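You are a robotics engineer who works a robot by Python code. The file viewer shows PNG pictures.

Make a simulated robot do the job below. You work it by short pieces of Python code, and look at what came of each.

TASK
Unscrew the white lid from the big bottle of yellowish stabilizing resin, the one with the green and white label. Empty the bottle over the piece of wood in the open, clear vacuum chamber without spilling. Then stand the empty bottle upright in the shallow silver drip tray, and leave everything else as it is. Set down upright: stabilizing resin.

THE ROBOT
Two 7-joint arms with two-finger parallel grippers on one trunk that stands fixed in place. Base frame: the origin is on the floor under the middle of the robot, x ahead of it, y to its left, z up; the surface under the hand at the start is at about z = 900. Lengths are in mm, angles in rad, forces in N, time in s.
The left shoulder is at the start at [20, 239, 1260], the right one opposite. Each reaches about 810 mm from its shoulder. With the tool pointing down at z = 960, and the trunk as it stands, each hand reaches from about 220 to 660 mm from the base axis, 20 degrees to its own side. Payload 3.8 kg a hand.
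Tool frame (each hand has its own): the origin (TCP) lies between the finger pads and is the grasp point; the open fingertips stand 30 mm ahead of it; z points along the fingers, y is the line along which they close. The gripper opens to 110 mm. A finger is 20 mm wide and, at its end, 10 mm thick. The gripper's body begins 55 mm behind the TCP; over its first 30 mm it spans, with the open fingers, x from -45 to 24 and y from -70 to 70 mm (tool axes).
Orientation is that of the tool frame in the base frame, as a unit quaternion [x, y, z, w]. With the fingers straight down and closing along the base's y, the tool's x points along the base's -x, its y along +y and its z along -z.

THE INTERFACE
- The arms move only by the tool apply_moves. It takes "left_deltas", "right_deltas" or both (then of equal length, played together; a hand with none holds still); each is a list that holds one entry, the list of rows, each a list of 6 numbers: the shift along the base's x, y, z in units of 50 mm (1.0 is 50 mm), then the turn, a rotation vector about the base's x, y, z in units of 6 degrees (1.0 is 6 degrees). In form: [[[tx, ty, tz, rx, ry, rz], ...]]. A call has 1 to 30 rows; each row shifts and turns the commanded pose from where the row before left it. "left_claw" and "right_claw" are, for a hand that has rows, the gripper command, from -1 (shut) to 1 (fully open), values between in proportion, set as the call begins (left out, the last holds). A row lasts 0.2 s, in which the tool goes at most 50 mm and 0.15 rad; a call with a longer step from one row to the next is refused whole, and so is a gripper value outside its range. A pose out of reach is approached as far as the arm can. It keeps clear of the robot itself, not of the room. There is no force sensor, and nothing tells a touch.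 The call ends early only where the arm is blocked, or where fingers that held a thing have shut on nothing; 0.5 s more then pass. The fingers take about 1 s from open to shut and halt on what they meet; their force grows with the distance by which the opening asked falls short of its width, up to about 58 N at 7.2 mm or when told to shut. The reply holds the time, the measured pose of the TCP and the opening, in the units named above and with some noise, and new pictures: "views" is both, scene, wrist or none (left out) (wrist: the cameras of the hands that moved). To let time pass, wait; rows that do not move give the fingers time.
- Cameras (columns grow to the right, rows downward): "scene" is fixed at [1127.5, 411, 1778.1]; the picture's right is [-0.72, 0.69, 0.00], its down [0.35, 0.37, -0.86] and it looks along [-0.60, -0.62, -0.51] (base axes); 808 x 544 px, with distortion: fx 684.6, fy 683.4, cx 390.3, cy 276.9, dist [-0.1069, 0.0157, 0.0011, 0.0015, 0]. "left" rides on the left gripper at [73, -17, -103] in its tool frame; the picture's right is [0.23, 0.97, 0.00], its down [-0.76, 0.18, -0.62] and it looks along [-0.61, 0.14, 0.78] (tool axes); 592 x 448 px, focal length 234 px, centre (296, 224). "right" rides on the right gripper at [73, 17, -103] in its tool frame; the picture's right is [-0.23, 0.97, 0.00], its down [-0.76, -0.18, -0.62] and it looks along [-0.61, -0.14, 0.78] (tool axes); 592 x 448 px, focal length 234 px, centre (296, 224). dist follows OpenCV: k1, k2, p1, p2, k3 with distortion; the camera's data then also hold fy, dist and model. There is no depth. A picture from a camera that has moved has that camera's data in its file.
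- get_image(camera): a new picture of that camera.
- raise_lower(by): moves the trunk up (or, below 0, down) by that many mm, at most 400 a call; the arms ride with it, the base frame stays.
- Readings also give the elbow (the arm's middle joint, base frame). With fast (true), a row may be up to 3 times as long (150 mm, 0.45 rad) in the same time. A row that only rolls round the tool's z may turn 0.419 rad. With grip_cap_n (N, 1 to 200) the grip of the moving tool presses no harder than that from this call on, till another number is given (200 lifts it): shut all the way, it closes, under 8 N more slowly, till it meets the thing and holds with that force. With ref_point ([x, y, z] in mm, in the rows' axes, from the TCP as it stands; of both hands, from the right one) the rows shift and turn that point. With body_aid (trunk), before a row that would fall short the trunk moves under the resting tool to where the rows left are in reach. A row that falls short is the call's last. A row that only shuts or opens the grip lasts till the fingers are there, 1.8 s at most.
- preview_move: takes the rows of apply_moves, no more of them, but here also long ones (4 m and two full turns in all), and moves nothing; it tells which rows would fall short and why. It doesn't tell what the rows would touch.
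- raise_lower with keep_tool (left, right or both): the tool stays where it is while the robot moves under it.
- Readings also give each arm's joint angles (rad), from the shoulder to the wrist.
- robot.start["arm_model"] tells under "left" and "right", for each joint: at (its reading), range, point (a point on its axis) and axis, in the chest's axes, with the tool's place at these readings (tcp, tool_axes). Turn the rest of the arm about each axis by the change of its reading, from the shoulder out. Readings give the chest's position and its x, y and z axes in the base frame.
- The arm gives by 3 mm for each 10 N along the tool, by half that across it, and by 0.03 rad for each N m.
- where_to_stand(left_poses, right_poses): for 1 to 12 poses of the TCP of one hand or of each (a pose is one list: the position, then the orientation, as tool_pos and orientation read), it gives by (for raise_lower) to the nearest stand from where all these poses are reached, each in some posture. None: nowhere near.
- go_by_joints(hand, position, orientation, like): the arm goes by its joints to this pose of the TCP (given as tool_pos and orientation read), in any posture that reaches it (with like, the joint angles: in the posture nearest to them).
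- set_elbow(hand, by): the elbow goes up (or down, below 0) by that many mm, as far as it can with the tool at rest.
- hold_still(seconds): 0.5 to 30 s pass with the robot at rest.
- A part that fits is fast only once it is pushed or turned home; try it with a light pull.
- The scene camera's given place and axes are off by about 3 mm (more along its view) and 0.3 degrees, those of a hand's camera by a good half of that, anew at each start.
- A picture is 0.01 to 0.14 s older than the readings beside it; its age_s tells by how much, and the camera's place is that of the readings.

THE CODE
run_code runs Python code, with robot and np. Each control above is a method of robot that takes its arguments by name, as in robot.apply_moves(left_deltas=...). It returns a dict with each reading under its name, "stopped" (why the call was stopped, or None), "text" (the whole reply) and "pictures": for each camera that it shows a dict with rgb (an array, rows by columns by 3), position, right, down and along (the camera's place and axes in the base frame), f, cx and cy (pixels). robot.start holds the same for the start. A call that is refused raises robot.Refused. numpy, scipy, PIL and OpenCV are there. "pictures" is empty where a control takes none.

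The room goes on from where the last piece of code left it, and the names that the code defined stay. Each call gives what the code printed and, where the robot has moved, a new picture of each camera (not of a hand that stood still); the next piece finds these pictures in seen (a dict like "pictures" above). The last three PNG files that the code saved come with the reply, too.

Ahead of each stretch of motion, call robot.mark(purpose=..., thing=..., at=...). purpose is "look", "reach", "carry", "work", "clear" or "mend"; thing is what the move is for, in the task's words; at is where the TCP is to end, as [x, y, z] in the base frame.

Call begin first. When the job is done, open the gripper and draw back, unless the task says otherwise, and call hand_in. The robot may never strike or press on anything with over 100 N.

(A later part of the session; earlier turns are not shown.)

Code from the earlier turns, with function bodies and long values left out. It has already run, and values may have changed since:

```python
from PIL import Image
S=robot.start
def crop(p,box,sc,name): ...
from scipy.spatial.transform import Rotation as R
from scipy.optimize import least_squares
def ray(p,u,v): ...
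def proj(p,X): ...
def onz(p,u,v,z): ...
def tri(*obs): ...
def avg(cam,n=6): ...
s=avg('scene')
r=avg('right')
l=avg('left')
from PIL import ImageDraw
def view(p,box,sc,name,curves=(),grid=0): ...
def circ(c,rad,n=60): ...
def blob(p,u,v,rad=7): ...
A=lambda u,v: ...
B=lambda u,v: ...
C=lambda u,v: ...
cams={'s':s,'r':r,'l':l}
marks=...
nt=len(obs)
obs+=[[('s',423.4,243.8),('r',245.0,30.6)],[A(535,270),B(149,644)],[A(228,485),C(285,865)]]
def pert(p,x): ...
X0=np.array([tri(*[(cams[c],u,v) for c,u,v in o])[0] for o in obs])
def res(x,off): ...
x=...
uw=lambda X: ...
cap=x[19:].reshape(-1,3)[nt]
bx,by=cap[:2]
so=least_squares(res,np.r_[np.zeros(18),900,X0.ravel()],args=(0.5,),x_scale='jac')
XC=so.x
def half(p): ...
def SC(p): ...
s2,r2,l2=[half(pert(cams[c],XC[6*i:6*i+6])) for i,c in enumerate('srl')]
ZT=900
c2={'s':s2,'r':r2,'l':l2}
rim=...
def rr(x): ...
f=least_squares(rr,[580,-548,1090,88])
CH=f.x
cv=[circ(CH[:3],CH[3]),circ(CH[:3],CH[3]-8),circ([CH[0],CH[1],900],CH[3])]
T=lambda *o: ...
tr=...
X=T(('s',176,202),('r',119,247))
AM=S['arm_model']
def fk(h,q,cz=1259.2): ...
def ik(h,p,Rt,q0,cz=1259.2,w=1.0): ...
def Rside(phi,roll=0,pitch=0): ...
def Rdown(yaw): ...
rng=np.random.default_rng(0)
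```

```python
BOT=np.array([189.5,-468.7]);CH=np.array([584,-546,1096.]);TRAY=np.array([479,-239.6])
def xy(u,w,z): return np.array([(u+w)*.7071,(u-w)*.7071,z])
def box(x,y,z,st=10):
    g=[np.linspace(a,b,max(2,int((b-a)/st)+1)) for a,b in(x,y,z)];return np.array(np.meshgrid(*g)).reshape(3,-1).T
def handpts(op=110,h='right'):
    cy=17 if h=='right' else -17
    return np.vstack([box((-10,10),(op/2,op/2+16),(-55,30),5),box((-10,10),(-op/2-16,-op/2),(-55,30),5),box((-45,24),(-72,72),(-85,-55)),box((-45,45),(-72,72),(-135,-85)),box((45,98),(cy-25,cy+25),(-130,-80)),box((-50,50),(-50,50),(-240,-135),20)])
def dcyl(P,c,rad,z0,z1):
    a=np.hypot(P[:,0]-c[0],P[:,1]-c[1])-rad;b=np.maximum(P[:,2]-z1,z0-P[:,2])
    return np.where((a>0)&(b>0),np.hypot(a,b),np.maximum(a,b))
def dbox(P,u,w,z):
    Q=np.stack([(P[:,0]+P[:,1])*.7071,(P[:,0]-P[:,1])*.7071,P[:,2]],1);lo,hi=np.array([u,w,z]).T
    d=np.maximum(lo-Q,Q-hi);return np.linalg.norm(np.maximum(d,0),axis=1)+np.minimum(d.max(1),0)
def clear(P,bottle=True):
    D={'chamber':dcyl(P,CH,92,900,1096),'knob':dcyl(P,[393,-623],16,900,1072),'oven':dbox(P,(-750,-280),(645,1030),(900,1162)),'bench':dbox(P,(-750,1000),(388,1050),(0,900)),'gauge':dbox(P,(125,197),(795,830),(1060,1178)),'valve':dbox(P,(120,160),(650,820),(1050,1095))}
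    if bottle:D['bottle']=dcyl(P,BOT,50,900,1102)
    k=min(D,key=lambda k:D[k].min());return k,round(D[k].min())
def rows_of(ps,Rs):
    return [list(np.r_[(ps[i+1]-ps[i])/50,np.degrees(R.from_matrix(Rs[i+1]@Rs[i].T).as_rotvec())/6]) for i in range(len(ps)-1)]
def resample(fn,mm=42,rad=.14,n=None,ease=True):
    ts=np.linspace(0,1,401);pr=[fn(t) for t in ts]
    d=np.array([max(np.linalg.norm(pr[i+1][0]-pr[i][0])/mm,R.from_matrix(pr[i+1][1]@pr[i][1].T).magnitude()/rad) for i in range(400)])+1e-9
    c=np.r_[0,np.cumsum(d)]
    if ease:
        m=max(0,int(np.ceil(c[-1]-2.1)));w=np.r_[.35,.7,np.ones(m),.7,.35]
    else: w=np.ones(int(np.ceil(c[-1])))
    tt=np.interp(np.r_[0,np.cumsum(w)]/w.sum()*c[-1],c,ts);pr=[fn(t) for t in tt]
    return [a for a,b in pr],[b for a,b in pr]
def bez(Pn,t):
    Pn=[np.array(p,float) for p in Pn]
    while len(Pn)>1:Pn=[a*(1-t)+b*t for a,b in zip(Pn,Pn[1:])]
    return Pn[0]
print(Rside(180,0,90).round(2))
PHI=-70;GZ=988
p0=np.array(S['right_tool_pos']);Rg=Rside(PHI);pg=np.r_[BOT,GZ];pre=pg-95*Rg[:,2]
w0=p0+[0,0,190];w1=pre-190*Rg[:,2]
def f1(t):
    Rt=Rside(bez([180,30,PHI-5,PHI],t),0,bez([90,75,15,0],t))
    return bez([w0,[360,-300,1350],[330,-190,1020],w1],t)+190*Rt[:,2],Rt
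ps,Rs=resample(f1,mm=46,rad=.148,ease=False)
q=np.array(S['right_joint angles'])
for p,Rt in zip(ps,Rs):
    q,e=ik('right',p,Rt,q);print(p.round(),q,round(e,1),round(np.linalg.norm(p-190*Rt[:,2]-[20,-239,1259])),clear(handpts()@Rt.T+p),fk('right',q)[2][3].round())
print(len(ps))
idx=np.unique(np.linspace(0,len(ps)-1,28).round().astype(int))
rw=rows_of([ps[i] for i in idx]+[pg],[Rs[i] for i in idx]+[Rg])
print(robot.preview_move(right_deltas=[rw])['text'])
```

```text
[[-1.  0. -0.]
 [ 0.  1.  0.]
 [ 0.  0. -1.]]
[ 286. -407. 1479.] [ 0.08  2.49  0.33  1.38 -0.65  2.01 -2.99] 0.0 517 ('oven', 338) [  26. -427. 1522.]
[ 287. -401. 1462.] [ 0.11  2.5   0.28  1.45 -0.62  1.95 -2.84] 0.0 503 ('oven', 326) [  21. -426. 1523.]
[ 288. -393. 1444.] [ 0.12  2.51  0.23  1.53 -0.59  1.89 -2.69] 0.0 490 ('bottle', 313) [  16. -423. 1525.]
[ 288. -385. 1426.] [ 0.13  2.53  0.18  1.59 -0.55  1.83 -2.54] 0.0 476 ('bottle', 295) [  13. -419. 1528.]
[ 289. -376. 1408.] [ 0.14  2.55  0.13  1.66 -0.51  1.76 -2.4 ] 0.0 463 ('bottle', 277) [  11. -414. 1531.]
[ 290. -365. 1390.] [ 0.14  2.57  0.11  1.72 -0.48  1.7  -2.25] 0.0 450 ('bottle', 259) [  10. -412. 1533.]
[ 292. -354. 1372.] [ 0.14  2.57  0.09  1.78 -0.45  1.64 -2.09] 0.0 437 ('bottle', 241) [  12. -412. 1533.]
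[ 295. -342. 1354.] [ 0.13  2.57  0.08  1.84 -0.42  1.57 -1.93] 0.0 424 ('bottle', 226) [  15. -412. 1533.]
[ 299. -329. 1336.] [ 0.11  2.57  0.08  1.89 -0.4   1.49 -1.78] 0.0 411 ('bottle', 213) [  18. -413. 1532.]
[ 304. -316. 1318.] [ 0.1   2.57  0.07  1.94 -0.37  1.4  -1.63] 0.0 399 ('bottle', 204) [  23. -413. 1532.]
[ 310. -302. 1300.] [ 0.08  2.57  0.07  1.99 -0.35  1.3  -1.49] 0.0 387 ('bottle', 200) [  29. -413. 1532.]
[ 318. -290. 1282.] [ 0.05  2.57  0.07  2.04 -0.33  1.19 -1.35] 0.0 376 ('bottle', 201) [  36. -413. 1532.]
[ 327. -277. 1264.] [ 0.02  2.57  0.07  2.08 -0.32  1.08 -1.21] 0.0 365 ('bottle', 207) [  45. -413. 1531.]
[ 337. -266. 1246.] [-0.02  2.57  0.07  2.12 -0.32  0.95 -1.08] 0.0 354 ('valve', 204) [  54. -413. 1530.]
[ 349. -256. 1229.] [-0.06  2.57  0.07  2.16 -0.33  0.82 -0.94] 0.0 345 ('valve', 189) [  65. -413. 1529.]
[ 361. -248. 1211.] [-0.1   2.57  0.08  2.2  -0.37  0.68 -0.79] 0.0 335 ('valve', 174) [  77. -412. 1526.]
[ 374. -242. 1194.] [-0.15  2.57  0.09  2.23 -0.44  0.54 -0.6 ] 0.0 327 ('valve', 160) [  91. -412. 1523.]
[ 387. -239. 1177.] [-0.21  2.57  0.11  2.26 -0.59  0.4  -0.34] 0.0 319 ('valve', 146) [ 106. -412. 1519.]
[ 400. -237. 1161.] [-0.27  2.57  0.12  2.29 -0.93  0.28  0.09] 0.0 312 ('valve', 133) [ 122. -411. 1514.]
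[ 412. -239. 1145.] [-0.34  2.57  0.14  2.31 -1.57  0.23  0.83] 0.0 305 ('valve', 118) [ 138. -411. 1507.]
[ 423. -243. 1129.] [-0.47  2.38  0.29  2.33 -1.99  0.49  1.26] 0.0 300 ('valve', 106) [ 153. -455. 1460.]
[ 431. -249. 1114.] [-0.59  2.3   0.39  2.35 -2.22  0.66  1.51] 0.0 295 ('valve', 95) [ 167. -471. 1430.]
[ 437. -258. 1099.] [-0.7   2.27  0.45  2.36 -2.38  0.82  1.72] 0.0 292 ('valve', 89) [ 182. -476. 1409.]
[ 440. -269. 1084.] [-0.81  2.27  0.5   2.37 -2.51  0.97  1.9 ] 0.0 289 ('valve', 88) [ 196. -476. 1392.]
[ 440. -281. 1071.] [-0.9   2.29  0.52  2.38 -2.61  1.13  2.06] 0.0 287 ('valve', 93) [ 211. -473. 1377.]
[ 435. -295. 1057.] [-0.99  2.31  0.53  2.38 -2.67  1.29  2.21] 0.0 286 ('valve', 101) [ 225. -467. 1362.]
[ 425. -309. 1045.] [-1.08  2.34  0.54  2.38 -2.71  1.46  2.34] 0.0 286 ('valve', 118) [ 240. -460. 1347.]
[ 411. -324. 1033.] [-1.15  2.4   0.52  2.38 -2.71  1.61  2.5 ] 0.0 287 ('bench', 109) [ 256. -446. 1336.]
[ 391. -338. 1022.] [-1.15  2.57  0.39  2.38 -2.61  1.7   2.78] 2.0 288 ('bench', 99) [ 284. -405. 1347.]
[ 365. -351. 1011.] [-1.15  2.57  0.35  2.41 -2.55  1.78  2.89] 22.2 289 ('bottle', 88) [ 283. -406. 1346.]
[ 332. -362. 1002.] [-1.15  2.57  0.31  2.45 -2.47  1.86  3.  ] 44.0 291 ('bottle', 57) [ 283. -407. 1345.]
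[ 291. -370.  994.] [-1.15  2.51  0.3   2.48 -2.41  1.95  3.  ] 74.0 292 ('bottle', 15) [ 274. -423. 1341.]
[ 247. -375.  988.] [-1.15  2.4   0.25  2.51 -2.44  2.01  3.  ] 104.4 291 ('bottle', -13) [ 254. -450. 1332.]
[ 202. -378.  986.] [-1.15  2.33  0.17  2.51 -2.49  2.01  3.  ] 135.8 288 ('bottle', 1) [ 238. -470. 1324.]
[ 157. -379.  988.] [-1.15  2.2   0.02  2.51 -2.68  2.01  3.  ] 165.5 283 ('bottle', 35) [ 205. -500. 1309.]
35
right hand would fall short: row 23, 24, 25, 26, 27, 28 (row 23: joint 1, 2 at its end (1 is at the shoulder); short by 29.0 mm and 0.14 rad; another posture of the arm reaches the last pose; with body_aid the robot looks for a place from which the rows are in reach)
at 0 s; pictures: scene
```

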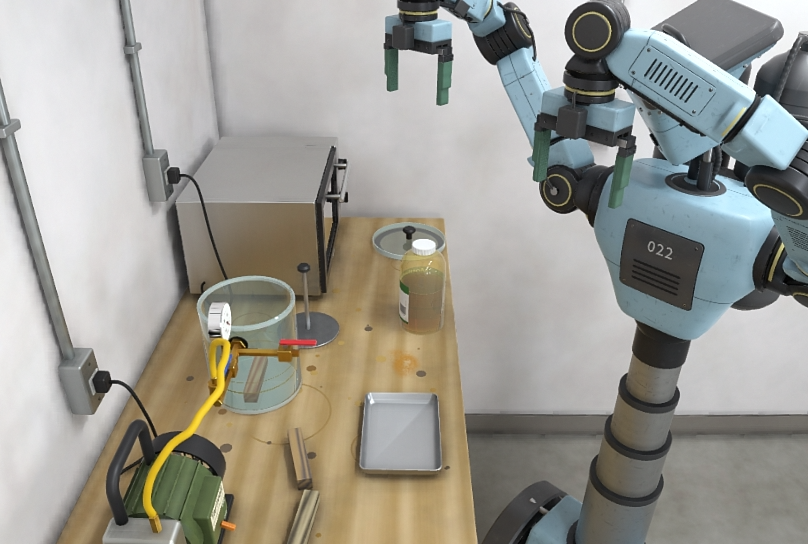

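```python
qs=np.array(S['right_joint angles'])
for p,phi,pit in[([380,-370,1190],-60,20),([370,-400,1170],-70,10),([330,-380,1100],-70,5),([400,-380,1200],-50,25)]:
    Rt=Rside(phi,0,pit);q1,e=ik('right',np.array(p,float),Rt,np.array([.2,.5,0,2.3,1.,1.4,1.]));print(p,q1,round(e,1),fk('right',q1)[2][3].round())
    for t in np.linspace(0,1,8):
        a,b,pt=fk('right',qs+(q1-qs)*t);print('   ',a.round(),clear(handpts()@b.T+a),pt[3].round())
for phi in(-55,-70,-85):
  for back in(110,0):
    Rt=Rside(phi);q,e=ik('right',pg-back*Rt[:,2],Rt,np.array([-.6,.3,0,2.3,1.6,1.4,1.4]));print(phi,back,q,round(e,1),fk('right',q)[2][[3,5]].round().tolist())
```

```text
[380, -370, 1190] [ 0.43 -0.01 -0.09  2.43  2.09  1.81  0.28] 0.0 [ 180. -232.  978.]
    [ 286. -407. 1479.] ('oven', 337) [  27. -429. 1521.]
    [ 262. -390. 1416.] ('bottle', 250) [  26. -509. 1438.]
    [ 227. -375. 1401.] ('bottle', 232) [  36. -554. 1333.]
    [ 198. -399. 1401.] ('oven', 167) [  59. -558. 1221.]
    [ 195. -453. 1377.] ('bottle', 119) [  91. -521. 1117.]
    [ 234. -494. 1311.] ('bottle', 90) [ 127. -447. 1036.]
    [ 307. -471. 1232.] ('bottle', 108) [ 159. -347.  988.]
    [ 380. -370. 1190.] ('bottle', 119) [ 180. -232.  978.]
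[370, -400, 1170] [ 0.28  0.05 -0.08  2.36  1.94  1.64  0.5 ] 0.0 [ 137. -252.  958.]
    [ 286. -407. 1479.] ('oven', 337) [  27. -429. 1521.]
    [ 271. -391. 1412.] ('bottle', 248) [  29. -507. 1440.]
    [ 246. -374. 1392.] ('bottle', 227) [  38. -552. 1338.]
    [ 223. -390. 1392.] ('oven', 145) [  55. -559. 1227.]
    [ 219. -438. 1375.] ('bottle', 101) [  77. -526. 1121.]
    [ 247. -482. 1317.] ('bottle', 79) [ 101. -458. 1035.]
    [ 304. -477. 1233.] ('bottle', 95) [ 123. -363.  978.]
    [ 370. -400. 1170.] ('bottle', 91) [ 137. -252.  958.]
[330, -380, 1100] [-0.05  0.07 -0.18  2.38  1.79  1.55  0.82] 0.0 [  33. -257.  936.]
    [ 286. -407. 1479.] ('oven', 337) [  27. -429. 1521.]
    [ 282. -394. 1395.] ('bottle', 233) [  38. -507. 1440.]
    [ 265. -373. 1357.] ('bottle', 199) [  46. -552. 1337.]
    [ 250. -377. 1347.] ('oven', 112) [  50. -559. 1224.]
    [ 249. -411. 1326.] ('bottle', 51) [  50. -527. 1116.]
    [ 266. -448. 1268.] ('bottle', 36) [  47. -461. 1025.]
    [ 296. -445. 1180.] ('bottle', 49) [  40. -367.  962.]
    [ 330. -380. 1100.] ('bottle', 42) [  33. -257.  936.]
[400, -380, 1200] [0.52 0.05 0.01 2.44 2.37 1.9  0.17] 0.0 [ 205. -255.  994.]
    [ 286. -407. 1479.] ('oven', 337) [  27. -429. 1521.]
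    [ 254. -382. 1428.] ('bottle', 260) [  23. -507. 1441.]
    [ 210. -374. 1425.] ('bottle', 253) [  33. -552. 1340.]
    [ 174. -414. 1430.] ('oven', 191) [  57. -559. 1232.]
    [ 174. -486. 1398.] ('bottle', 148) [  94. -527. 1132.]
    [ 226. -533. 1320.] ('bottle', 109) [ 137. -460. 1053.]
    [ 317. -500. 1235.] ('bottle', 116) [ 176. -365. 1005.]
    [ 400. -380. 1200.] ('valve', 115) [ 205. -255.  994.]
-55 110 [-1.08  0.36 -0.25  2.43  1.47  1.41  1.83] 0.0 [[-235.0, -346.0, 1091.0], [17.0, -223.0, 988.0]]
-55 0 [-0.95  0.39  0.11  2.38  1.82  1.18  1.74] 0.0 [[-204.0, -365.0, 1063.0], [81.0, -313.0, 988.0]]
-70 110 [-0.83  0.15 -0.28  2.39  1.46  1.52  1.58] 0.0 [[-196.0, -278.0, 1021.0], [87.0, -187.0, 988.0]]
-70 0 [-0.75  0.26  0.07  2.35  1.81  1.36  1.56] 0.0 [[-172.0, -324.0, 1013.0], [124.0, -290.0, 988.0]]
-85 110 [-0.57 -0.03 -0.24  2.28  1.41  1.65  1.42] 0.0 [[-131.0, -223.0, 973.0], [163.0, -170.0, 988.0]]
-85 0 [-0.56  0.15  0.07  2.28  1.74  1.53  1.43] 0.0 [[-126.0, -288.0, 974.0], [173.0, -279.0, 988.0]]
at 0 s; pictures: none, as the robot has not moved
```

```python
from scipy.optimize import minimize
def cl(P,bottle=True):
    D=[dcyl(P,CH,92,900,1096),dcyl(P,[393,-623],16,900,1072),dbox(P,(-750,-280),(645,1030),(900,1162)),dbox(P,(-750,1000),(388,1050),(0,900)),dbox(P,(125,197),(795,830),(1060,1178)),dbox(P,(120,160),(650,820),(1050,1095))]
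    if bottle:D.append(dcyl(P,BOT,50,900,1102))
    return np.min(D)
HP=handpts();from scipy.spatial import ConvexHull
HPs=np.vstack([HP[ConvexHull(HP).vertices],HP[::15]])
def armpts(pt): return np.vstack([np.linspace(pt[1],pt[3],8),np.linspace(pt[3],pt[5],8)])
PHI=-62;Rg=Rside(PHI);pre=pg-105*Rg[:,2]
qpre,_=ik('right',pre,Rg,np.array([-.8,.1,-.2,2.3,1.5,1.4,1.6]));print(qpre,pre)
def ev(q1,show=False):
    c=0;Ps=[]
    for t in np.linspace(0,1,12):
        a,b,pt=fk('right',qs+(q1-qs)*t);Ps.append(a)
        d1=cl(HPs@b.T+a);d2=cl(armpts(pt))-65
        c+=0.3*(max(0,70-d1)**2+max(0,70-d2)**2)
        if show:print(a.round(),round(d1),round(d2),pt[3].round(),b[:,2])
    Ps=np.array(Ps);L=np.linalg.norm(np.diff(Ps,axis=0),axis=1).sum()+1.3*np.linalg.norm(a-pre)+100*R.from_matrix(b@Rg.T).magnitude()+60*np.sum((q1-qpre)**2)
    return L+c
lo,hi=np.array(AM['right']['range']).T
o=minimize(ev,np.array([-.4,.3,-.3,2.35,1.6,1.0,1.1]),bounds=list(zip(lo+.1,hi-.1)),method='L-BFGS-B',options={'maxiter':60});print(o.x,o.fun);ev(o.x,True)
a,b,pt=fk('right',o.x);print(b,pt)
print(robot.preview_move(right_deltas=[[[0,0,-1,0,0,0]]]))
```

```text
[-0.98  0.19 -0.22  2.42  1.47  1.37  1.71] [ 140.21 -375.99  988.  ]
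[-0.12  1.54  0.04  1.89  0.71  1.76  1.69] 1129.6862688496276
[ 286. -407. 1479.] 337 218 [  27. -429. 1521.] [-0. -0. -1.]
[ 289. -401. 1448.] 306 218 [  33. -451. 1504.] [-0.07  0.18 -0.98]
[ 288. -392. 1421.] 276 216 [  39. -471. 1484.] [-0.14  0.36 -0.92]
[ 286. -381. 1400.] 266 212 [  44. -490. 1462.] [-0.22  0.52 -0.82]
[ 282. -371. 1384.] 276 206 [  48. -507. 1439.] [-0.29  0.67 -0.69]
[ 277. -362. 1373.] 245 198 [  51. -522. 1414.] [-0.35  0.78 -0.52]
[ 272. -355. 1366.] 212 187 [  53. -534. 1388.] [-0.4   0.86 -0.33]
[ 269. -351. 1363.] 197 176 [  54. -544. 1361.] [-0.43  0.89 -0.12]
[ 266. -351. 1362.] 170 151 [  54. -552. 1333.] [-0.45  0.89  0.1 ]
[ 266. -356. 1362.] 148 124 [  53. -558. 1304.] [-0.44  0.84  0.32]
[ 267. -364. 1360.] 119 102 [  51. -561. 1276.] [-0.41  0.75  0.52]
[ 270. -376. 1357.] 88 68 [  48. -561. 1247.] [-0.36  0.62  0.69]
[[-0.37 -0.85 -0.36]
 [ 0.58 -0.52  0.62]
 [-0.72  0.02  0.69]] [[  20.   -169.8  1259.2 ]
 [  20.   -238.8  1259.2 ]
 [  19.66 -335.5  1256.3 ]
 [  48.25 -561.14 1247.02]
 [ 147.63 -558.91 1238.9 ]
 [ 339.02 -494.76 1225.18]
 [ 319.12 -460.5  1263.33]]
{'stopped': None, 'text': 'every row is in reach', 'every row is in reach': '', 'pictures': {}}
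at 0 s; pictures: scene
```

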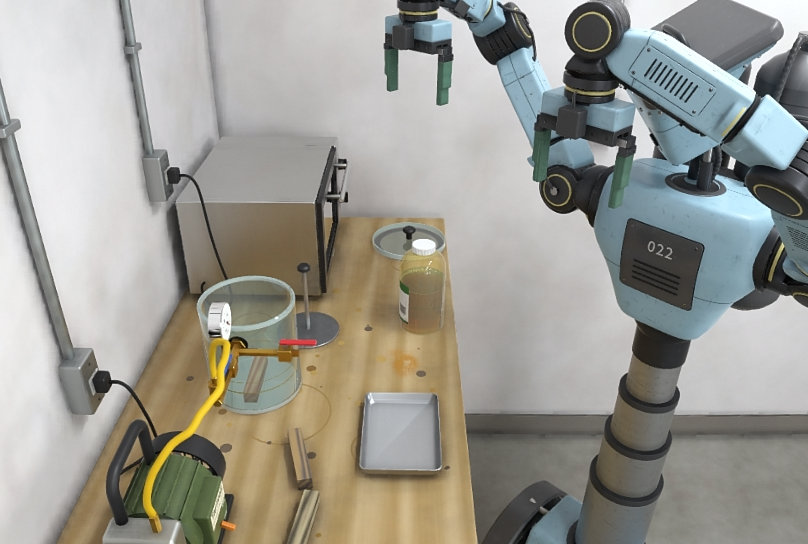

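```python
import time
t0=time.time();out=[]
while time.time()-t0<25:
    q1=np.array([rng.uniform(-.8,1.0),rng.uniform(-.1,1.1),rng.uniform(-.9,.3),rng.uniform(1.9,2.42),0,0,0])
    w=fk('right',q1)[2][5]
    if w[2]<1050 or w[1]>-80 or w[1]<-420 or w[0]<170: continue
    dm=min(cl(armpts(fk('right',qs+(q1-qs)*t)[2]))-60 for t in np.linspace(.4,1,7))
    if dm<45: continue
    out.append((np.linalg.norm(w-w0)+np.linalg.norm(w-(pre-190*Rg[:,2])),dm,q1,w))
out.sort(key=lambda a:a[0]);print(len(out))
for L,dm,q1,w in out[:25]:
    Rt=Rside(-40,0,10);q1=q1.copy();q1[4:]=[1.6,1.2,1.0];q2,e=ik('right',w+190*Rt[:,2],Rt,q1)
    ds=[];dev=0
    for t in np.linspace(0,1,12):
        a,b,pt=fk('right',qs+(q2-qs)*t);ds.append((cl(HPs@b.T+a),cl(armpts(pt))-60));dev=max(dev,np.linalg.norm(np.cross(a-p0,(w+190*Rt[:,2]-p0)))/np.linalg.norm(w+190*Rt[:,2]-p0))
    print(round(L),round(dm),q2,round(e),w.round(),np.min(ds,0).round(),round(dev))
```

```text
0
at 0 s; pictures: none, as the robot has not moved
```

```python
for p,phi,pit in[([380,-380,1260],-62,0),([370,-380,1300],-62,0),([370,-380,1340],-62,0),([340,-380,1380],-62,0),([400,-380,1300],-62,10),([420,-380,1260],-62,10),([360,-400,1300],-80,10),([360,-400,1340],-80,10)]:
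  for q2 in(.2,.6):
    p=np.array(p,float);Rt=Rside(phi,0,pit);q1,e=ik('right',p,Rt,np.array([.9,q2,-.1,2.3,2.,1.6,.2]))
    ds=[];dev=0
    for t in np.linspace(0,1,20):
        a,b,pt=fk('right',qs+(q1-qs)*t);ds.append((cl(HPs@b.T+a),cl(armpts(pt))-60));dev=max(dev,np.linalg.norm(np.cross(a-p0,p-p0))/np.linalg.norm(p-p0))
    print(p,phi,pit,q1,round(e),pt[3].round(),np.min(ds,0).round(),round(dev))
```

```text
[ 380. -380. 1260.] -62 0 [ 0.47  0.14 -0.17  2.43  2.    1.65  0.32] 0 [ 190. -278.  986.] [116. -73.] 115
[ 380. -380. 1260.] -62 0 [ 0.5   0.29 -0.26  2.43  2.06  1.8   0.4 ] 0 [ 194. -325. 1000.] [126. -74.] 118
[ 370. -380. 1300.] -62 0 [ 0.61  0.12 -0.17  2.46  2.01  1.71  0.17] 0 [ 227. -273. 1012.] [136. -73.] 127
[ 370. -380. 1300.] -62 0 [ 0.64  0.28 -0.25  2.46  2.07  1.86  0.25] 0 [ 229. -320. 1026.] [145. -82.] 130
[ 370. -380. 1340.] -62 0 [ 0.76  0.11 -0.16  2.42  2.02  1.75  0.05] 0 [ 263. -269. 1047.] [159. -87.] 136
[ 370. -380. 1340.] -62 0 [ 0.79  0.26 -0.24  2.42  2.09  1.9   0.13] 0 [ 263. -315. 1060.] [167. -80.] 139
[ 340. -380. 1380.] -62 0 [ 0.92  0.09 -0.16  2.47  2.    1.84 -0.14] 0 [ 294. -265. 1089.] [180. -69.] 150
[ 340. -380. 1380.] -62 0 [ 0.96  0.25 -0.23  2.47  2.07  1.99 -0.06] 0 [ 293. -313. 1102.] [188. -58.] 155
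[ 400. -380. 1300.] -62 10 [ 0.74  0.04 -0.11  2.32  2.03  1.8   0.12] 0 [ 259. -248. 1041.] [147. -82.] 148
[ 400. -380. 1300.] -62 10 [ 0.76  0.19 -0.19  2.32  2.11  1.94  0.21] 0 [ 260. -293. 1049.] [155. -78.] 150
[ 420. -380. 1260.] -62 10 [ 0.62  0.04 -0.11  2.27  2.05  1.72  0.27] 0 [ 231. -250. 1014.] [130. -75.] 143
[ 420. -380. 1260.] -62 10 [ 0.64  0.19 -0.19  2.27  2.13  1.86  0.35] 0 [ 233. -293. 1022.] [139. -74.] 145
[ 360. -400. 1300.] -80 10 [ 0.75  0.07 -0.12  2.27  1.74  1.85  0.15] 0 [ 261. -256. 1044.] [148. -86.] 133
[ 360. -400. 1300.] -80 10 [ 0.78  0.21 -0.21  2.27  1.82  2.01  0.19] 0 [ 263. -300. 1054.] [155. -83.] 139
[ 360. -400. 1340.] -80 10 [ 0.89  0.06 -0.12  2.22  1.73  1.87  0.06] 0 [ 289. -256. 1079.] [169. -77.] 139
[ 360. -400. 1340.] -80 10 [ 0.91  0.19 -0.2   2.22  1.8   2.01  0.09] 0 [ 289. -295. 1087.] [175. -71.] 144
at 0 s; pictures: none, as the robot has not moved
```

```python
def sim(h,ps,Rs,q,cz,bottle=True,every=3,op=110):
    H=handpts(op,h)
    for i,(p,Rt) in enumerate(zip(ps,Rs)):
        q,e=ik(h,p,Rt,q,cz)
        if i%every==0 or i==len(ps)-1 or e>1:
            pt=fk(h,q,cz)[2];print(i,p.round(),q,round(e,1),clear(H@Rt.T+p,bottle),pt[3].round(),round(cl(armpts(pt),bottle)-60))
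    return q
def line(pa,Ra,pb,Rb,ctrl=()):
    rv=R.from_matrix(Rb@Ra.T).as_rotvec()
    return lambda t:(bez([pa,*ctrl,pb],t),R.from_rotvec(rv*t).as_matrix()@Ra)
cz=1449
q=qs.copy()
for c in np.linspace(1259,cz,10): q,e=ik('right',p0,Rdown(0),q,c)
qup=q;print(q)
for PHI in(-35,):
    Rg=Rside(PHI);pre=pg-95*Rg[:,2]+[0,0,10]
    def f1(t):
        Rt=Rside(bez([180,40,PHI,PHI],t),0,bez([90,70,20,0],t))
        return bez([p0,[250,-400,1330],pre+[-10,10,170],pre],t),Rt
    ps,Rs=resample(f1,mm=46,rad=.148,ease=False)
    q=sim('right',ps,Rs,qup,cz)
    q=sim('right',*resample(line(pre,Rg,pg,Rg)),q,cz)
for PHI in(-35,-50):
  for up,pit in((30,0),(120,10),(190,20)):
    Rt=Rside(PHI,0,pit);p=pg-110*Rside(PHI)[:,2]+[0,0,up]
    q1,e=ik('right',p,Rt,np.array([-.8,.5,-.2,2.,1.,1.2,2.]),cz)
    ds=[];dev=0
    for t in np.linspace(0,1,20):
        a,b,pt=fk('right',qup+(q1-qup)*t,cz);ds.append((cl(HPs@b.T+a),cl(armpts(pt))-60));dev=max(dev,np.linalg.norm(np.cross(a-p0,p-p0))/np.linalg.norm(p-p0))
    print(p,PHI,pit,q1,round(e),pt[3].round(),np.min(ds,0).round(),round(dev))
```

```text
[ 0.24  2.2   0.07  2.01 -0.87  1.6  -2.75]
0 [ 286. -407. 1479.] [ 0.24  2.2   0.07  2.01 -0.87  1.6  -2.75] 0.0 ('oven', 338) [   2. -498. 1642.] 359
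3 [ 278. -406. 1452.] [ 0.23  2.27 -0.05  2.05 -0.82  1.51 -2.38] 0.0 ('oven', 316) [   1. -486. 1657.] 359
6 [ 268. -405. 1423.] [ 0.24  2.32 -0.2   2.09 -0.74  1.39 -2.06] 0.0 ('bottle', 290) [  -3. -479. 1665.] 359
9 [ 254. -404. 1392.] [ 0.29  2.35 -0.39  2.14 -0.65  1.24 -1.78] 0.0 ('bottle', 258) [ -16. -475. 1667.] 359
12 [ 238. -404. 1357.] [ 0.37  2.39 -0.64  2.24 -0.56  1.01 -1.57] 0.0 ('bottle', 225) [ -39. -471. 1667.] 356
15 [ 219. -404. 1320.] [ 0.48  2.44 -0.94  2.37 -0.47  0.71 -1.45] 0.0 ('bottle', 191) [ -70. -466. 1662.] 317
18 [ 198. -404. 1278.] [ 0.65  2.44 -1.34  2.51 -0.44  0.35 -1.41] 1.3 ('bottle', 146) [-113. -468. 1635.] 267
19 [ 190. -404. 1262.] [ 0.86  2.42 -1.55  2.51 -0.68  0.31 -1.2 ] 11.8 ('bottle', 131) [-148. -475. 1594.] 246
20 [ 181. -404. 1246.] [ 1.11  2.44 -1.79  2.51 -1.    0.29 -0.96] 20.3 ('bottle', 116) [-187. -469. 1544.] 223
21 [ 173. -405. 1229.] [ 1.32  2.51 -2.02  2.51 -1.26  0.25 -0.79] 25.6 ('bottle', 100) [-221. -450. 1498.] 202
22 [ 164. -405. 1211.] [ 1.39  2.56 -2.23  2.51 -1.48  0.1  -0.67] 26.3 ('bottle', 82) [-237. -434. 1477.] 185
23 [ 155. -406. 1191.] [ 1.32  2.47 -2.43  2.51 -1.35 -0.26 -0.87] 21.0 ('bottle', 64) [-219. -454. 1488.] 174
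24 [ 146. -406. 1169.] [ 1.06  2.08 -2.57  2.51 -1.35 -0.95 -0.82] 8.6 ('bottle', 44) [-116. -529. 1497.] 172
27 [ 119. -410. 1085.] [ 0.11  1.26 -1.92  2.18 -1.16 -2.01 -0.7 ] 0.0 ('bottle', 19) [  24. -537. 1323.] 135
29 [ 112. -414.  998.] [-0.23  0.94 -1.45  1.67 -1.22 -2.01 -0.61] 0.0 ('bottle', 35) [ -25. -481. 1239.] 124
0 [ 112. -414.  998.] [-0.23  0.94 -1.45  1.67 -1.22 -2.01 -0.61] 0.0 ('bottle', 35) [ -25. -481. 1239.] 124
3 [ 163. -450.  991.] [-0.15  0.99 -1.4   1.63 -1.14 -1.87 -0.56] 0.0 ('bottle', 5) [  -5. -492. 1249.] 87
5 [ 190. -469.  988.] [-0.1   1.01 -1.38  1.59 -1.11 -1.8  -0.54] 0.0 ('bottle', 5) [   5. -496. 1253.] 66
[  99.39 -405.61 1018.  ] -35 0 [-0.99  0.44 -0.23  1.76  1.23  1.25  2.5 ] 0 [-210. -370. 1263.] [-40. -48.] 112
[  99.39 -405.61 1108.  ] -35 10 [-1.15  0.96 -0.46  2.25  1.67  1.58  2.24] 0 [-148. -496. 1345.] [18. 20.] 133
[  99.39 -405.61 1178.  ] -35 20 [-1.15  1.38 -0.69  2.51  1.86  1.89  2.3 ] 20 [ -43. -552. 1396.] [57. 68.] 145
[ 118.79 -384.44 1018.  ] -50 0 [-0.89  0.23 -0.21  1.8   1.31  1.28  2.28] 0 [-206. -308. 1227.] [-23. -48.] 107
[ 118.79 -384.44 1108.  ] -50 10 [-1.12  0.33 -0.18  2.3   1.59  1.21  1.95] 0 [-243. -339. 1288.] [25. 35.] 141
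[ 118.79 -384.44 1178.  ] -50 20 [-1.1   0.78 -0.39  2.51  1.85  1.64  1.91] 36 [-178. -458. 1317.] [52. 74.] 147
at 0 s; pictures: none, as the robot has not moved
```

```python
cz=1459
q=qs.copy()
for c in np.linspace(1259,cz,10): q,e=ik('right',p0,Rdown(0),q,c)
qup=q
for p,phi,pit in[([200,-370,1150],-60,0),([200,-370,1150],-60,15),([240,-370,1180],-60,10),([240,-370,1120],-60,10),([180,-370,1130],-75,10),([220,-370,1170],-75,10),([260,-370,1170],-50,10),([200,-370,1180],-70,0)]:
  for q2 in (.0,.5):
    p=np.array(p,float);Rt=Rside(phi,0,pit)
    q1,e=ik('right',p,Rt,np.array([-.5,q2,-.2,2.3,1.6,1.2,1.4]),cz)
    ds=[];dev=0
    for t in np.linspace(0,1,20):
        a,b,pt=fk('right',qup+(q1-qup)*t,cz);ds.append((cl(HPs@b.T+a),cl(armpts(pt))-60));dev=max(dev,np.linalg.norm(np.cross(a-p0,p-p0))/np.linalg.norm(p-p0))
    print(p,phi,pit,q1,round(e),pt[3].round(),np.min(ds,0).round(),round(dev))
```

```text
[ 200. -370. 1150.] -60 0 [-0.77  0.09 -0.17  2.25  1.48  1.24  1.67] 0 [-183. -264. 1208.] [38. 61.] 143
[ 200. -370. 1150.] -60 0 [-0.73  0.27 -0.28  2.25  1.56  1.44  1.66] 0 [-167. -316. 1206.] [38. 62.] 139
[ 200. -370. 1150.] -60 15 [-0.79  0.04 -0.13  2.42  1.81  1.19  1.4 ] 0 [-188. -247. 1211.] [31. 86.] 157
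[ 200. -370. 1150.] -60 15 [-0.75  0.24 -0.23  2.42  1.86  1.41  1.46] 0 [-174. -309. 1210.] [31. 89.] 156
[ 240. -370. 1180.] -60 10 [-0.64  0.03 -0.14  2.41  1.78  1.21  1.28] 0 [-149. -243. 1183.] [63. 89.] 159
[ 240. -370. 1180.] -60 10 [-0.6   0.22 -0.24  2.41  1.83  1.42  1.34] 0 [-135. -304. 1182.] [63. 92.] 158
[ 240. -370. 1120.] -60 10 [-0.64  0.03 -0.13  2.21  1.71  1.17  1.5 ] 0 [-149. -245. 1183.] [ 3. 62.] 142
[ 240. -370. 1120.] -60 10 [-0.61  0.21 -0.24  2.21  1.78  1.37  1.53] 0 [-137. -300. 1182.] [ 3. 61.] 140
[ 180. -370. 1130.] -75 10 [-0.7  -0.09 -0.13  2.26  1.59  1.35  1.54] 0 [-165. -205. 1196.] [41. 66.] 142
[ 180. -370. 1130.] -75 10 [-0.67  0.09 -0.23  2.26  1.67  1.55  1.56] 0 [-157. -262. 1189.] [41. 66.] 139
[ 220. -370. 1170.] -75 10 [-0.56 -0.12 -0.12  2.32  1.62  1.36  1.33] 0 [-126. -195. 1173.] [54. 79.] 150
[ 220. -370. 1170.] -75 10 [-0.53  0.07 -0.22  2.32  1.7   1.56  1.34] 0 [-118. -254. 1167.] [54. 81.] 148
[ 260. -370. 1170.] -50 10 [-0.66  0.15 -0.12  2.39  1.88  1.1   1.31] 0 [-154. -282. 1189.] [53. 88.] 159
[ 260. -370. 1170.] -50 10 [-0.63  0.34 -0.23  2.39  1.92  1.3   1.39] 0 [-137. -340. 1194.] [53. 90.] 159
[ 200. -370. 1180.] -70 0 [-0.69 -0.02 -0.17  2.31  1.47  1.33  1.51] 0 [-162. -227. 1191.] [68. 74.] 147
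[ 200. -370. 1180.] -70 0 [-0.65  0.16 -0.27  2.31  1.54  1.53  1.49] 0 [-150. -283. 1187.] [70. 76.] 144
at 0 s; pictures: none, as the robot has not moved
```

```python
PHI=-66;Rg=Rside(PHI);pA=np.array([185,-368,1185.])
qA,e=ik('right',pA,Rg,np.array([-.68,.18,-.25,2.33,1.52,1.45,1.5]),cz);print(qA,e)
ds=[]
for t in np.linspace(0,1,20):
    a,b,pt=fk('right',qup+(qA-qup)*t,cz);ds.append((cl(HP@b.T+a),cl(armpts(pt))-60))
print(np.min(ds,0))
pre=pg-90*Rg[:,2]+[0,0,5]
q=sim('right',*resample(line(pA,Rg,pre,Rg,[pre-25*Rg[:,2]+[0,0,60]])),qA,cz,every=1)
q=sim('right',*resample(line(pre,Rg,pg,Rg)),q,cz,every=9)
ph=np.array([329,-244,1070.]);Rh=Rside(-45)
q=sim('right',*resample(line(pg,Rg,ph,Rh,[pg+[0,0,80]])),q,cz,False,every=9)
prof=[(0,47),(4,50),(40,50),(80,50),(110,50),(130,50),(145,50),(158,50),(168,47),(177,41),(184,33),(188,23),(200,23)]
BP=np.array([[h-88,rd*np.cos(a),rd*np.sin(a)] for h in np.arange(0,201,4) for rd in[np.interp(h,*np.array(prof).T)] for a in np.linspace(0,2*np.pi,24,endpoint=False)])
print('wood',uw(T(A(325,790),C(422,590))),uw(T(B(318,735),C(232,424))),uw(CH))
def pourpose(th,phi=-45):
    Rt=Rside(phi,th);d=-Rside(phi)[:,1]
    lip=CH+d*np.interp(th,[0,55,100,130,170],[-70,-32,-28,-15,10])+[0,0,np.interp(th,[0,30,55,70,90,110,130,170],[240,185,118,84,58,40,32,30])]
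    return lip-Rt@np.array([112,-21,0]),Rt
pp=[pourpose(t) for t in np.arange(0,171,10)]
q=sim('right',*resample(line(ph,Rh,*pp[0],[ph+[0,0,150]])),q,cz,False,every=9)
q=sim('right',[a for a,b in pp],[b for a,b in pp],q,cz,False,every=1)
print([clear(BP@b.T+a,False)[1] for a,b in pp])
ql=np.array(S['left_joint angles']);pl=np.array(S['left_tool_pos'])
for c in np.linspace(1259,cz,10): ql,e=ik('left',pl,Rdown(0),ql,c)
ql=sim('left',*resample(line(pl,Rdown(0),ph+[0,0,132],Rdown(-60))),ql,cz,False,every=20)
```

```text
[-0.75  0.18 -0.27  2.36  1.52  1.46  1.54] 0.00045037192792646866
[67.2  79.01]
0 [ 185. -368. 1185.] [-0.75  0.18 -0.27  2.36  1.52  1.46  1.54] 0.0 ('bottle', 75) [-176. -288. 1206.] 190
1 [ 181. -368. 1172.] [-0.76  0.18 -0.27  2.32  1.51  1.47  1.59] 0.0 ('bottle', 63) [-178. -288. 1208.] 188
2 [ 173. -367. 1146.] [-0.77  0.18 -0.27  2.24  1.5   1.48  1.69] 0.0 ('bottle', 42) [-180. -289. 1210.] 184
3 [ 163. -368. 1108.] [-0.76  0.18 -0.27  2.1   1.49  1.49  1.81] 0.0 ('bottle', 32) [-179. -289. 1209.] 183
4 [ 156. -370. 1070.] [-0.74  0.18 -0.27  1.96  1.49  1.5   1.94] 0.0 ('bottle', 37) [-173. -289. 1204.] 184
5 [ 151. -376. 1032.] [-0.69  0.18 -0.27  1.8   1.49  1.5   2.05] 0.0 ('bottle', 38) [-162. -287. 1195.] 174
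6 [ 151. -382. 1006.] [-0.65  0.17 -0.27  1.68  1.49  1.5   2.13] 0.0 ('bottle', 35) [-150. -287. 1188.] 156
7 [ 153. -386.  993.] [-0.62  0.17 -0.26  1.62  1.5   1.49  2.16] 0.0 ('bottle', 31) [-143. -287. 1183.] 146
0 [ 153. -386.  993.] [-0.62  0.17 -0.26  1.62  1.5   1.49  2.16] 0.0 ('bottle', 31) [-143. -287. 1183.] 146
5 [ 190. -469.  988.] [-0.55  0.29 -0.15  1.56  1.63  1.36  2.18] 0.0 ('bottle', 5) [-116. -328. 1179.] 73
0 [ 190. -469.  988.] [-0.55  0.29 -0.15  1.56  1.63  1.36  2.18] 0.0 ('bench', 43) [-116. -328. 1179.] 73
9 [ 329. -244. 1070.] [-0.32  0.08 -0.49  1.74  1.44  1.29  1.73] 0.0 ('bench', 131) [ -58. -251. 1145.] 183
wood [ 87.23 797.6  916.26] [-32.78 799.11 918.31] [  26.87  799.02 1096.  ]
0 [ 329. -244. 1070.] [-0.32  0.08 -0.49  1.74  1.44  1.29  1.73] 0.0 ('bench', 131) [ -58. -251. 1145.] 183
9 [ 446. -469. 1215.] [-0.1   0.44 -0.01  1.97  2.2   0.99  1.26] 0.0 ('chamber', 114) [  20. -376. 1166.] 205
14 [ 520. -610. 1224.] [0.16 0.63 0.07 1.5  2.35 0.7  1.36] 0.0 ('chamber', 83) [  90. -430. 1207.] 115
0 [ 520. -610. 1224.] [0.16 0.63 0.07 1.5  2.35 0.7  1.36] 0.0 ('chamber', 83) [  90. -430. 1207.] 115
1 [ 511. -619. 1211.] [0.13 0.67 0.03 1.47 2.32 0.7  1.29] 0.0 ('chamber', 58) [  81. -441. 1213.] 109
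2 [ 503. -627. 1201.] [ 0.1   0.72 -0.    1.46  2.3   0.71  1.2 ] 0.0 ('chamber', 38) [  73. -451. 1220.] 107
3 [ 497. -633. 1195.] [ 0.08  0.76 -0.04  1.44  2.29  0.73  1.11] 0.0 ('chamber', 25) [  68. -461. 1228.] 106
4 [ 492. -638. 1182.] [ 0.07  0.79 -0.09  1.41  2.26  0.74  1.03] 0.0 ('chamber', 24) [  65. -467. 1234.] 94
5 [ 489. -641. 1171.] [ 0.07  0.82 -0.14  1.38  2.23  0.75  0.93] 0.0 ('chamber', 15) [  65. -471. 1238.] 86
6 [ 486. -644. 1165.] [ 0.07  0.84 -0.18  1.36  2.22  0.77  0.82] 0.0 ('chamber', 12) [  65. -476. 1243.] 80
7 [ 483. -647. 1161.] [ 0.07  0.87 -0.23  1.35  2.23  0.79  0.69] 0.0 ('knob', 15) [  64. -482. 1250.] 76
8 [ 482. -648. 1168.] [ 0.08  0.92 -0.27  1.37  2.27  0.82  0.52] 0.0 ('knob', 18) [  64. -490. 1259.] 81
9 [ 484. -646. 1175.] [ 0.09  0.95 -0.31  1.39  2.31  0.85  0.35] 0.0 ('knob', 31) [  66. -496. 1268.] 86
10 [ 489. -641. 1185.] [ 0.12  0.99 -0.36  1.42  2.36  0.88  0.16] 0.0 ('chamber', 43) [  70. -502. 1277.] 95
11 [ 498. -632. 1194.] [ 0.17  1.   -0.41  1.44  2.4   0.92 -0.04] 0.0 ('chamber', 45) [  78. -504. 1282.] 106
12 [ 509. -621. 1206.] [ 0.23  1.01 -0.47  1.46  2.45  0.96 -0.25] 0.0 ('chamber', 49) [  88. -505. 1287.] 107
13 [ 522. -608. 1216.] [ 0.3   1.   -0.53  1.47  2.48  0.99 -0.46] 0.0 ('chamber', 51) [ 100. -503. 1289.] 108
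14 [ 538. -592. 1227.] [ 0.38  0.98 -0.58  1.47  2.51  1.02 -0.68] 0.0 ('chamber', 51) [ 115. -498. 1290.] 110
15 [ 555. -575. 1234.] [ 0.47  0.95 -0.65  1.46  2.53  1.05 -0.89] 0.0 ('chamber', 50) [ 132. -491. 1290.] 112
16 [ 574. -556. 1239.] [ 0.55  0.91 -0.71  1.43  2.54  1.08 -1.09] 0.0 ('chamber', 48) [ 150. -481. 1289.] 114
17 [ 592. -538. 1240.] [ 0.62  0.86 -0.77  1.38  2.53  1.1  -1.28] 0.0 ('chamber', 46) [ 170. -469. 1287.] 111
[40, 20, 10, 27, 35, 34, 33, 29, 30, 29, 28, 27, 29, 30, 30, 30, 30, 26]
0 [ 355.  -36. 1439.] [ 2.07  0.15 -1.61  1.65 -1.07  1.57 -1.66] 0.0 ('valve', 446) [ 304.  258. 1614.] 595
8 [ 332. -217. 1233.] [ 1.46 -0.4  -1.57  1.17 -1.69  1.56 -2.48] 4.2 ('valve', 266) [ 303.   86. 1426.] 363
9 [ 330. -235. 1212.] [ 1.39 -0.4  -1.57  1.18 -1.76  1.54 -2.57] 19.4 ('valve', 242) [ 300.   86. 1407.] 350
10 [ 329. -244. 1202.] [ 1.36 -0.4  -1.57  1.17 -1.79  1.52 -2.61] 27.0 ('valve', 230) [ 299.   86. 1398.] 343
at 0 s; pictures: none, as the robot has not moved
```

```python
for p in([350,-200,1200],[370,-180,1200],[380,-160,1200],[400,-160,1200],[420,-150,1200]):
    q,e=ik('left',np.array(p,float),Rdown(-70),ql,cz);print(p,uw(p),q,round(e,1))
for c in(1259,1200,1140):
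  for u in(310,350,390):
    o=[]
    for tilt in(0,5,10):
        Rt=R.from_rotvec(-np.radians(tilt)*np.array([.7071,.7071,0])).as_matrix()@Rdown(135);q=np.array([1.3,-.38,-1.5,.5,-1.6,1.5,1.])
        for w in range(400,500,5):
            q,e=ik('left',xy(u,w,931),Rt,q,c)
            if e>1:break
        o.append(w-5)
    print(c,u,o,q)
```

```text
[350, -200, 1200] [ 106.06  388.9  1200.  ] [ 1.37 -0.37 -1.58  1.15 -1.76  1.55 -2.85] 0.0
[370, -180, 1200] [ 134.35  388.9  1200.  ] [ 1.38 -0.31 -1.58  1.17 -1.76  1.55 -2.89] 0.0
[380, -160, 1200] [ 155.56  381.83 1200.  ] [ 1.38 -0.24 -1.57  1.22 -1.76  1.55 -2.89] 0.0
[400, -160, 1200] [ 169.7   395.98 1200.  ] [ 1.39 -0.26 -1.57  1.13 -1.75  1.54 -2.97] 0.0
[420, -150, 1200] [ 190.92  403.05 1200.  ] [ 1.5  -0.25 -1.72  1.1  -1.57  1.42 -3.  ] 3.4
1259 310 [435, 455, 470] [ 1.3  -0.4  -1.57  0.33 -1.75  1.19 -0.04]
1259 350 [430, 445, 460] [ 1.31 -0.4  -1.55  0.19 -1.71  1.18 -0.19]
1259 390 [415, 430, 445] [ 1.32 -0.33 -1.53  0.19 -1.69  1.19 -0.26]
1200 310 [445, 465, 480] [ 1.41 -0.4  -1.57  0.36 -1.68  1.28 -0.02]
1200 350 [440, 455, 470] [ 1.42 -0.4  -1.54  0.22 -1.67  1.28 -0.16]
1200 390 [425, 445, 460] [ 1.42 -0.35 -1.49  0.19 -1.69  1.28 -0.25]
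1140 310 [450, 465, 485] [ 1.53 -0.4  -1.57  0.37 -1.6   1.36 -0.01]
1140 350 [445, 460, 475] [ 1.52 -0.4  -1.52  0.24 -1.62  1.37 -0.15]
1140 390 [430, 450, 465] [ 1.52 -0.36 -1.45  0.19 -1.67  1.37 -0.24]
at 0 s; pictures: none, as the robot has not moved
```

```python
def show(o):
    global last;last=o;print(o['text'])
def pose(o,h): return np.array(o[h+'_tool_pos']),R.from_quat(o[h+'_orientation']).as_matrix()
robot.mark(purpose='reach',thing='bottle of stabilizing resin',at=pg.tolist())
show(robot.raise_lower(by=200,keep_tool='both'))
cz=last['chest position'][2];qup=np.array(last['right_joint angles'])
ds=[]
for t in np.linspace(0,1,20):
    a,b,pt=fk('right',qup+(qA-qup)*t,cz);ds.append((cl(HP@b.T+a),cl(armpts(pt))-60))
print(np.min(ds,0))
if np.min(ds)>50 and abs(cz-1459)<10:
    show(robot.go_by_joints(hand='right',position=pA.tolist(),orientation=R.from_matrix(Rg).as_quat().tolist(),like=qA.tolist()))
```

```text
t: 3.5
left_tool_pos: [355.1, -35.6, 1437.4]
left_orientation: [0.0, 1.0, 0.0, 0.0]
left_opening: 109.9
left_joint angles: [2.063, 0.154, -1.595, 1.646, -1.082, 1.587, -1.651]
left_elbow: [303.2, 256.5, 1610.0]
right_tool_pos: [285.7, -406.8, 1479.1]
right_orientation: [-0.001, 1.0, 0.0, 0.0]
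right_opening: 110.2
right_joint angles: [0.243, 2.175, 0.066, 2.023, -0.895, 1.593, -2.738]
right_elbow: [6.4, -502.0, 1646.0]
trunk travel left (down, up): [-556.0, 14.0]
chest position: [0.4, -1.0, 1455.8]
chest axes: [[1.0, 0.0, 0.0], [0.0, 1.0, 0.0], [0.0, 0.0, 1.0]]
[63.75 75.81]
Traceback (most recent call last):
  File "code15", line 13, in <module>
    show(robot.go_by_joints(hand='right',position=pA.tolist(),orientation=R.from_matrix(Rg).as_quat().tolist(),like=qA.tolist()))
         ~~~~~~~~~~~~~~~~~~^^^^^^^^^^^^^^^^^^^^^^^^^^^^^^^^^^^^^^^^^^^^^^^^^^^^^^^^^^^^^^^^^^^^^^^^^^^^^^^^^^^^^^^^^^^^^^^^^^^^^
Refused: it found no way there; nothing moved
at 4 s; pictures: scene
```

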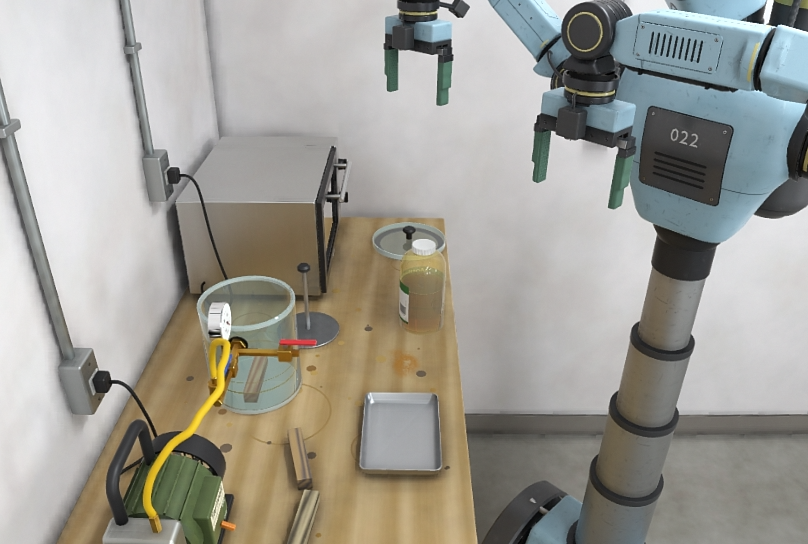

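```python
for t in np.linspace(0,1,9):
    a,b,pt=fk('right',qup+(qA-qup)*t,cz);print(a.round(),b[:,2],pt[3].round(),pt[5].round())
p0,R0=pose(last,'right');w0=p0+[0,0,190]
for c1,c2_ in(([330,-400,1400],[250,-230,1200]),([300,-480,1400],[200,-260,1150])):
    def f1(t):
        Rt=Rside(bez([180,-10,PHI,PHI],t),0,bez([90,85,25,0],t))
        return bez([w0,c1,c2_,pre-190*Rg[:,2]+[0,0,100]],t)+190*Rt[:,2],Rt
    ps,Rs=resample(f1,mm=46,rad=.148,ease=False)
    sim('right',ps,Rs,qup,cz)
    idx=np.unique(np.linspace(0,len(ps)-1,27).round().astype(int))
    print(robot.preview_move(right_deltas=[rows_of([ps[i] for i in idx]+[pre,pg],[Rs[i] for i in idx]+[Rg,Rg])])['text'])
```

```text
[ 286. -407. 1477.] [-0.  0. -1.] [   4. -503. 1642.] [ 286. -407. 1667.]
[ 259. -339. 1414.] [-0.29  0.48 -0.83] [  36. -541. 1571.] [ 314. -431. 1570.]
[ 228. -283. 1401.] [-0.49  0.79 -0.36] [  50. -560. 1489.] [ 320. -434. 1470.]
[ 211. -260. 1418.] [-0.5   0.84  0.23] [  43. -558. 1404.] [ 306. -419. 1375.]
[ 215. -274. 1434.] [-0.31  0.6   0.74] [  17. -535. 1326.] [ 275. -387. 1294.]
[ 230. -314. 1420.] [-0.01  0.16  0.99] [ -25. -494. 1262.] [ 232. -344. 1233.]
[ 238. -358. 1366.] [ 0.28 -0.34  0.9 ] [ -77. -436. 1218.] [ 186. -294. 1195.]
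[ 224. -382. 1279.] [ 0.43 -0.73  0.52] [-130. -366. 1198.] [ 142. -243. 1179.]
[ 185. -368. 1182.] [ 0.41 -0.91 -0.  ] [-176. -288. 1203.] [ 108. -194. 1182.]
0 [ 286. -407. 1479.] [ 0.25  2.18  0.07  2.02 -0.89  1.6  -2.74] 0.0 ('oven', 337) [   4. -502. 1643.] 365
3 [ 288. -403. 1443.] [ 0.22  2.24 -0.04  2.09 -0.88  1.44 -2.33] 0.0 ('oven', 310) [   6. -492. 1657.] 365
6 [ 289. -394. 1405.] [ 0.15  2.31 -0.13  2.15 -0.85  1.26 -1.92] 0.0 ('bottle', 273) [  17. -479. 1673.] 365
9 [ 293. -377. 1366.] [ 0.05  2.38 -0.19  2.21 -0.8   1.05 -1.52] 0.0 ('bottle', 234) [  38. -466. 1686.] 365
12 [ 303. -355. 1325.] [-0.09  2.45 -0.22  2.26 -0.74  0.77 -1.15] 0.0 ('bottle', 208) [  70. -450. 1696.] 360
15 [ 322. -335. 1284.] [-0.26  2.54 -0.24  2.31 -0.64  0.42 -0.81] 0.0 ('bottle', 202) [ 116. -427. 1702.] 318
18 [ 346. -323. 1243.] [-0.45  2.57 -0.2   2.34 -1.54  0.1   0.49] 0.1 ('valve', 191) [ 161. -419. 1684.] 275
21 [ 368. -326. 1203.] [-0.68  2.03  0.17  2.37 -2.34  0.72  1.36] 0.0 ('bottle', 155) [ 135. -526. 1552.] 230
24 [ 374. -345. 1166.] [-1.1   2.01  0.42  2.37 -2.77  1.08  1.98] 0.0 ('bottle', 108) [ 164. -526. 1499.] 186
26 [ 362. -363. 1144.] [-1.13  2.57  0.1   2.36 -2.86  1.26  2.84] 2.9 ('bottle', 76) [ 279. -412. 1545.] 161
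27 [ 348. -372. 1134.] [-1.15  2.57  0.09  2.37 -2.83  1.36  2.93] 17.6 ('bottle', 61) [ 280. -412. 1539.] 156
28 [ 330. -381. 1126.] [-1.15  2.57  0.08  2.39 -2.76  1.44  3.  ] 40.8 ('bottle', 48) [ 280. -412. 1539.] 156
29 [ 307. -387. 1118.] [-1.15  2.49  0.09  2.42 -2.71  1.55  3.  ] 67.0 ('bottle', 22) [ 268. -431. 1534.] 155
30 [ 277. -392. 1111.] [-1.15  2.39  0.08  2.47 -2.73  1.68  3.  ] 95.5 ('bottle', -5) [ 248. -457. 1525.] 151
31 [ 241. -393. 1105.] [-1.15  2.25  0.03  2.51 -2.81  1.82  3.  ] 126.1 ('bottle', -15) [ 218. -489. 1512.] 143
32 [ 198. -391. 1099.] [-1.15  2.14 -0.03  2.51 -2.86  1.93  3.  ] 159.8 ('bottle', -10) [ 189. -511. 1499.] 130
33 [ 153. -386. 1093.] [-1.15  2.07 -0.07  2.51 -2.86  2.01  3.  ] 194.3 ('bottle', 31) [ 171. -523. 1491.] 124
right hand would fall short: row 21, 22, 23, 24, 25, 26, 27, 28 (row 21: joint 1, 5 at its end (1 is at the shoulder); short by 31.0 mm and 0.244 rad; another posture of the arm reaches the last pose; with body_aid the robot looks for a place from which the rows are in reach)
0 [ 286. -407. 1479.] [ 0.25  2.18  0.07  2.02 -0.89  1.6  -2.74] 0.0 ('oven', 337) [   4. -502. 1643.] 365
3 [ 284. -414. 1443.] [ 0.25  2.23 -0.08  2.08 -0.9   1.46 -2.35] 0.0 ('oven', 304) [  -0. -496. 1652.] 365
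6 [ 281. -413. 1404.] [ 0.22  2.28 -0.2   2.14 -0.88  1.3  -1.97] 0.0 ('bottle', 272) [   4. -487. 1663.] 365
9 [ 280. -404. 1364.] [ 0.14  2.33 -0.29  2.19 -0.85  1.1  -1.58] 0.0 ('bottle', 231) [  17. -478. 1673.] 365
12 [ 286. -389. 1321.] [ 0.03  2.37 -0.35  2.25 -0.82  0.84 -1.21] 0.0 ('bottle', 192) [  42. -471. 1680.] 351
15 [ 300. -374. 1278.] [-0.15  2.43 -0.39  2.3  -0.77  0.49 -0.85] 0.0 ('bottle', 170) [  81. -459. 1685.] 304
18 [ 321. -365. 1233.] [-0.39  2.53 -0.39  2.34 -0.63  0.04 -0.58] 0.0 ('bottle', 156) [ 144. -433. 1683.] 254
21 [ 340. -368. 1190.] [-0.65  2.57 -0.33  2.37 -0.32 -0.42 -0.47] 0.0 ('bottle', 124) [ 203. -423. 1649.] 202
24 [ 344. -385. 1149.] [-0.93  2.51 -0.19  2.38 -0.07 -0.91 -0.37] 0.0 ('bottle', 67) [ 243. -435. 1586.] 149
27 [ 320. -406. 1114.] [-1.15  2.34 -0.    2.37  0.11 -1.35 -0.32] 23.8 ('bottle', 14) [ 238. -470. 1520.] 119
28 [ 304. -411. 1105.] [-1.15  2.29 -0.    2.4   0.13 -1.45 -0.29] 47.6 ('bottle', 6) [ 225. -482. 1515.] 118
29 [ 283. -414. 1097.] [-1.15  2.17 -0.    2.43  0.12 -1.56 -0.31] 72.3 ('bottle', -12) [ 199. -504. 1503.] 116
30 [ 258. -414. 1091.] [-1.15  1.8  -0.    2.46 -0.15 -1.68 -0.56] 97.2 ('bottle', -30) [  98. -553. 1458.] 106
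33 [ 153. -386. 1093.] [-0.55  0.66 -0.68  2.07 -1.33 -2.01 -1.21] 0.0 ('bottle', 31) [ -99. -422. 1217.] 146
right hand would fall short: row 21, 22, 23, 24, 25, 26, 27, 28 (row 21: joint 1 at its end (1 is at the shoulder); short by 18.0 mm and 0.14 rad; another posture of the arm reaches the last pose; with body_aid the robot looks for a place from which the rows are in reach)
at 4 s; pictures: scene
```

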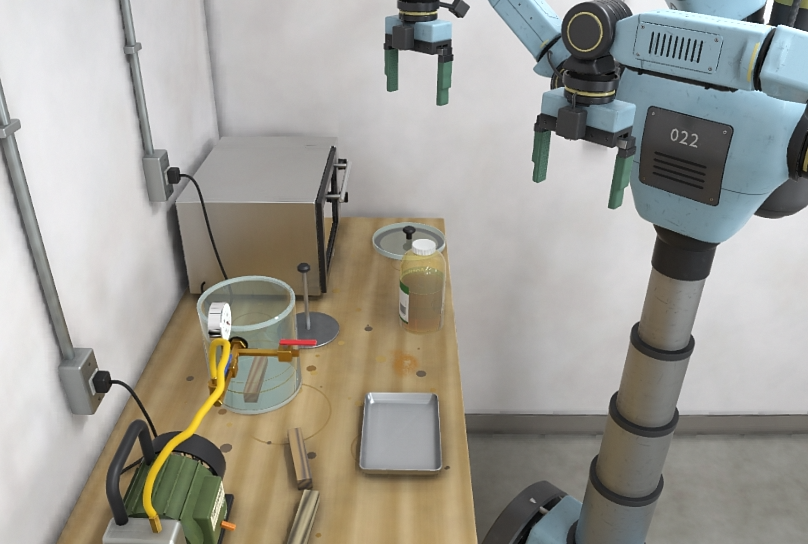

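```python
for p,phi,pit in[([220,-370,1200],-55,5),([260,-380,1210],-50,10),([300,-390,1230],-45,15),([330,-400,1280],-45,15)]:
    p=np.array(p,float);Rt=Rside(phi,0,pit)
    q1,e=ik('right',p,Rt,np.array([-.5,.3,-.2,2.3,1.6,1.2,1.4]),cz)
    ds=[]
    for t in np.linspace(0,1,20):
        a,b,pt=fk('right',qup+(q1-qup)*t,cz);ds.append((cl(HP@b.T+a),cl(armpts(pt))-60))
    print(p,q1,round(e,1),np.min(ds,0))
    if e>1 or np.min(ds)<55: continue
    try:
        show(robot.go_by_joints(hand='right',position=p.tolist(),orientation=R.from_matrix(Rt).as_quat().tolist(),like=q1.tolist()));break
    except robot.Refused as ex: print(ex)
```

```text
[ 220. -370. 1200.] [-0.75  0.23 -0.21  2.48  1.72  1.29  1.4 ] 0.0 [85.42 95.52]
it found no way there; nothing moved
[ 260. -380. 1210.] [-0.62  0.33 -0.16  2.51  2.    1.31  1.25] 4.2 [ 81.79 105.24]
[ 300. -390. 1230.] [-0.45  0.51 -0.14  2.51  2.3   1.43  1.16] 14.7 [ 91.64 111.03]
[ 330. -400. 1280.] [-0.18  0.71 -0.2   2.51  2.51  1.66  1.13] 24.6 [140.18 103.99]
at 4 s; pictures: scene
```

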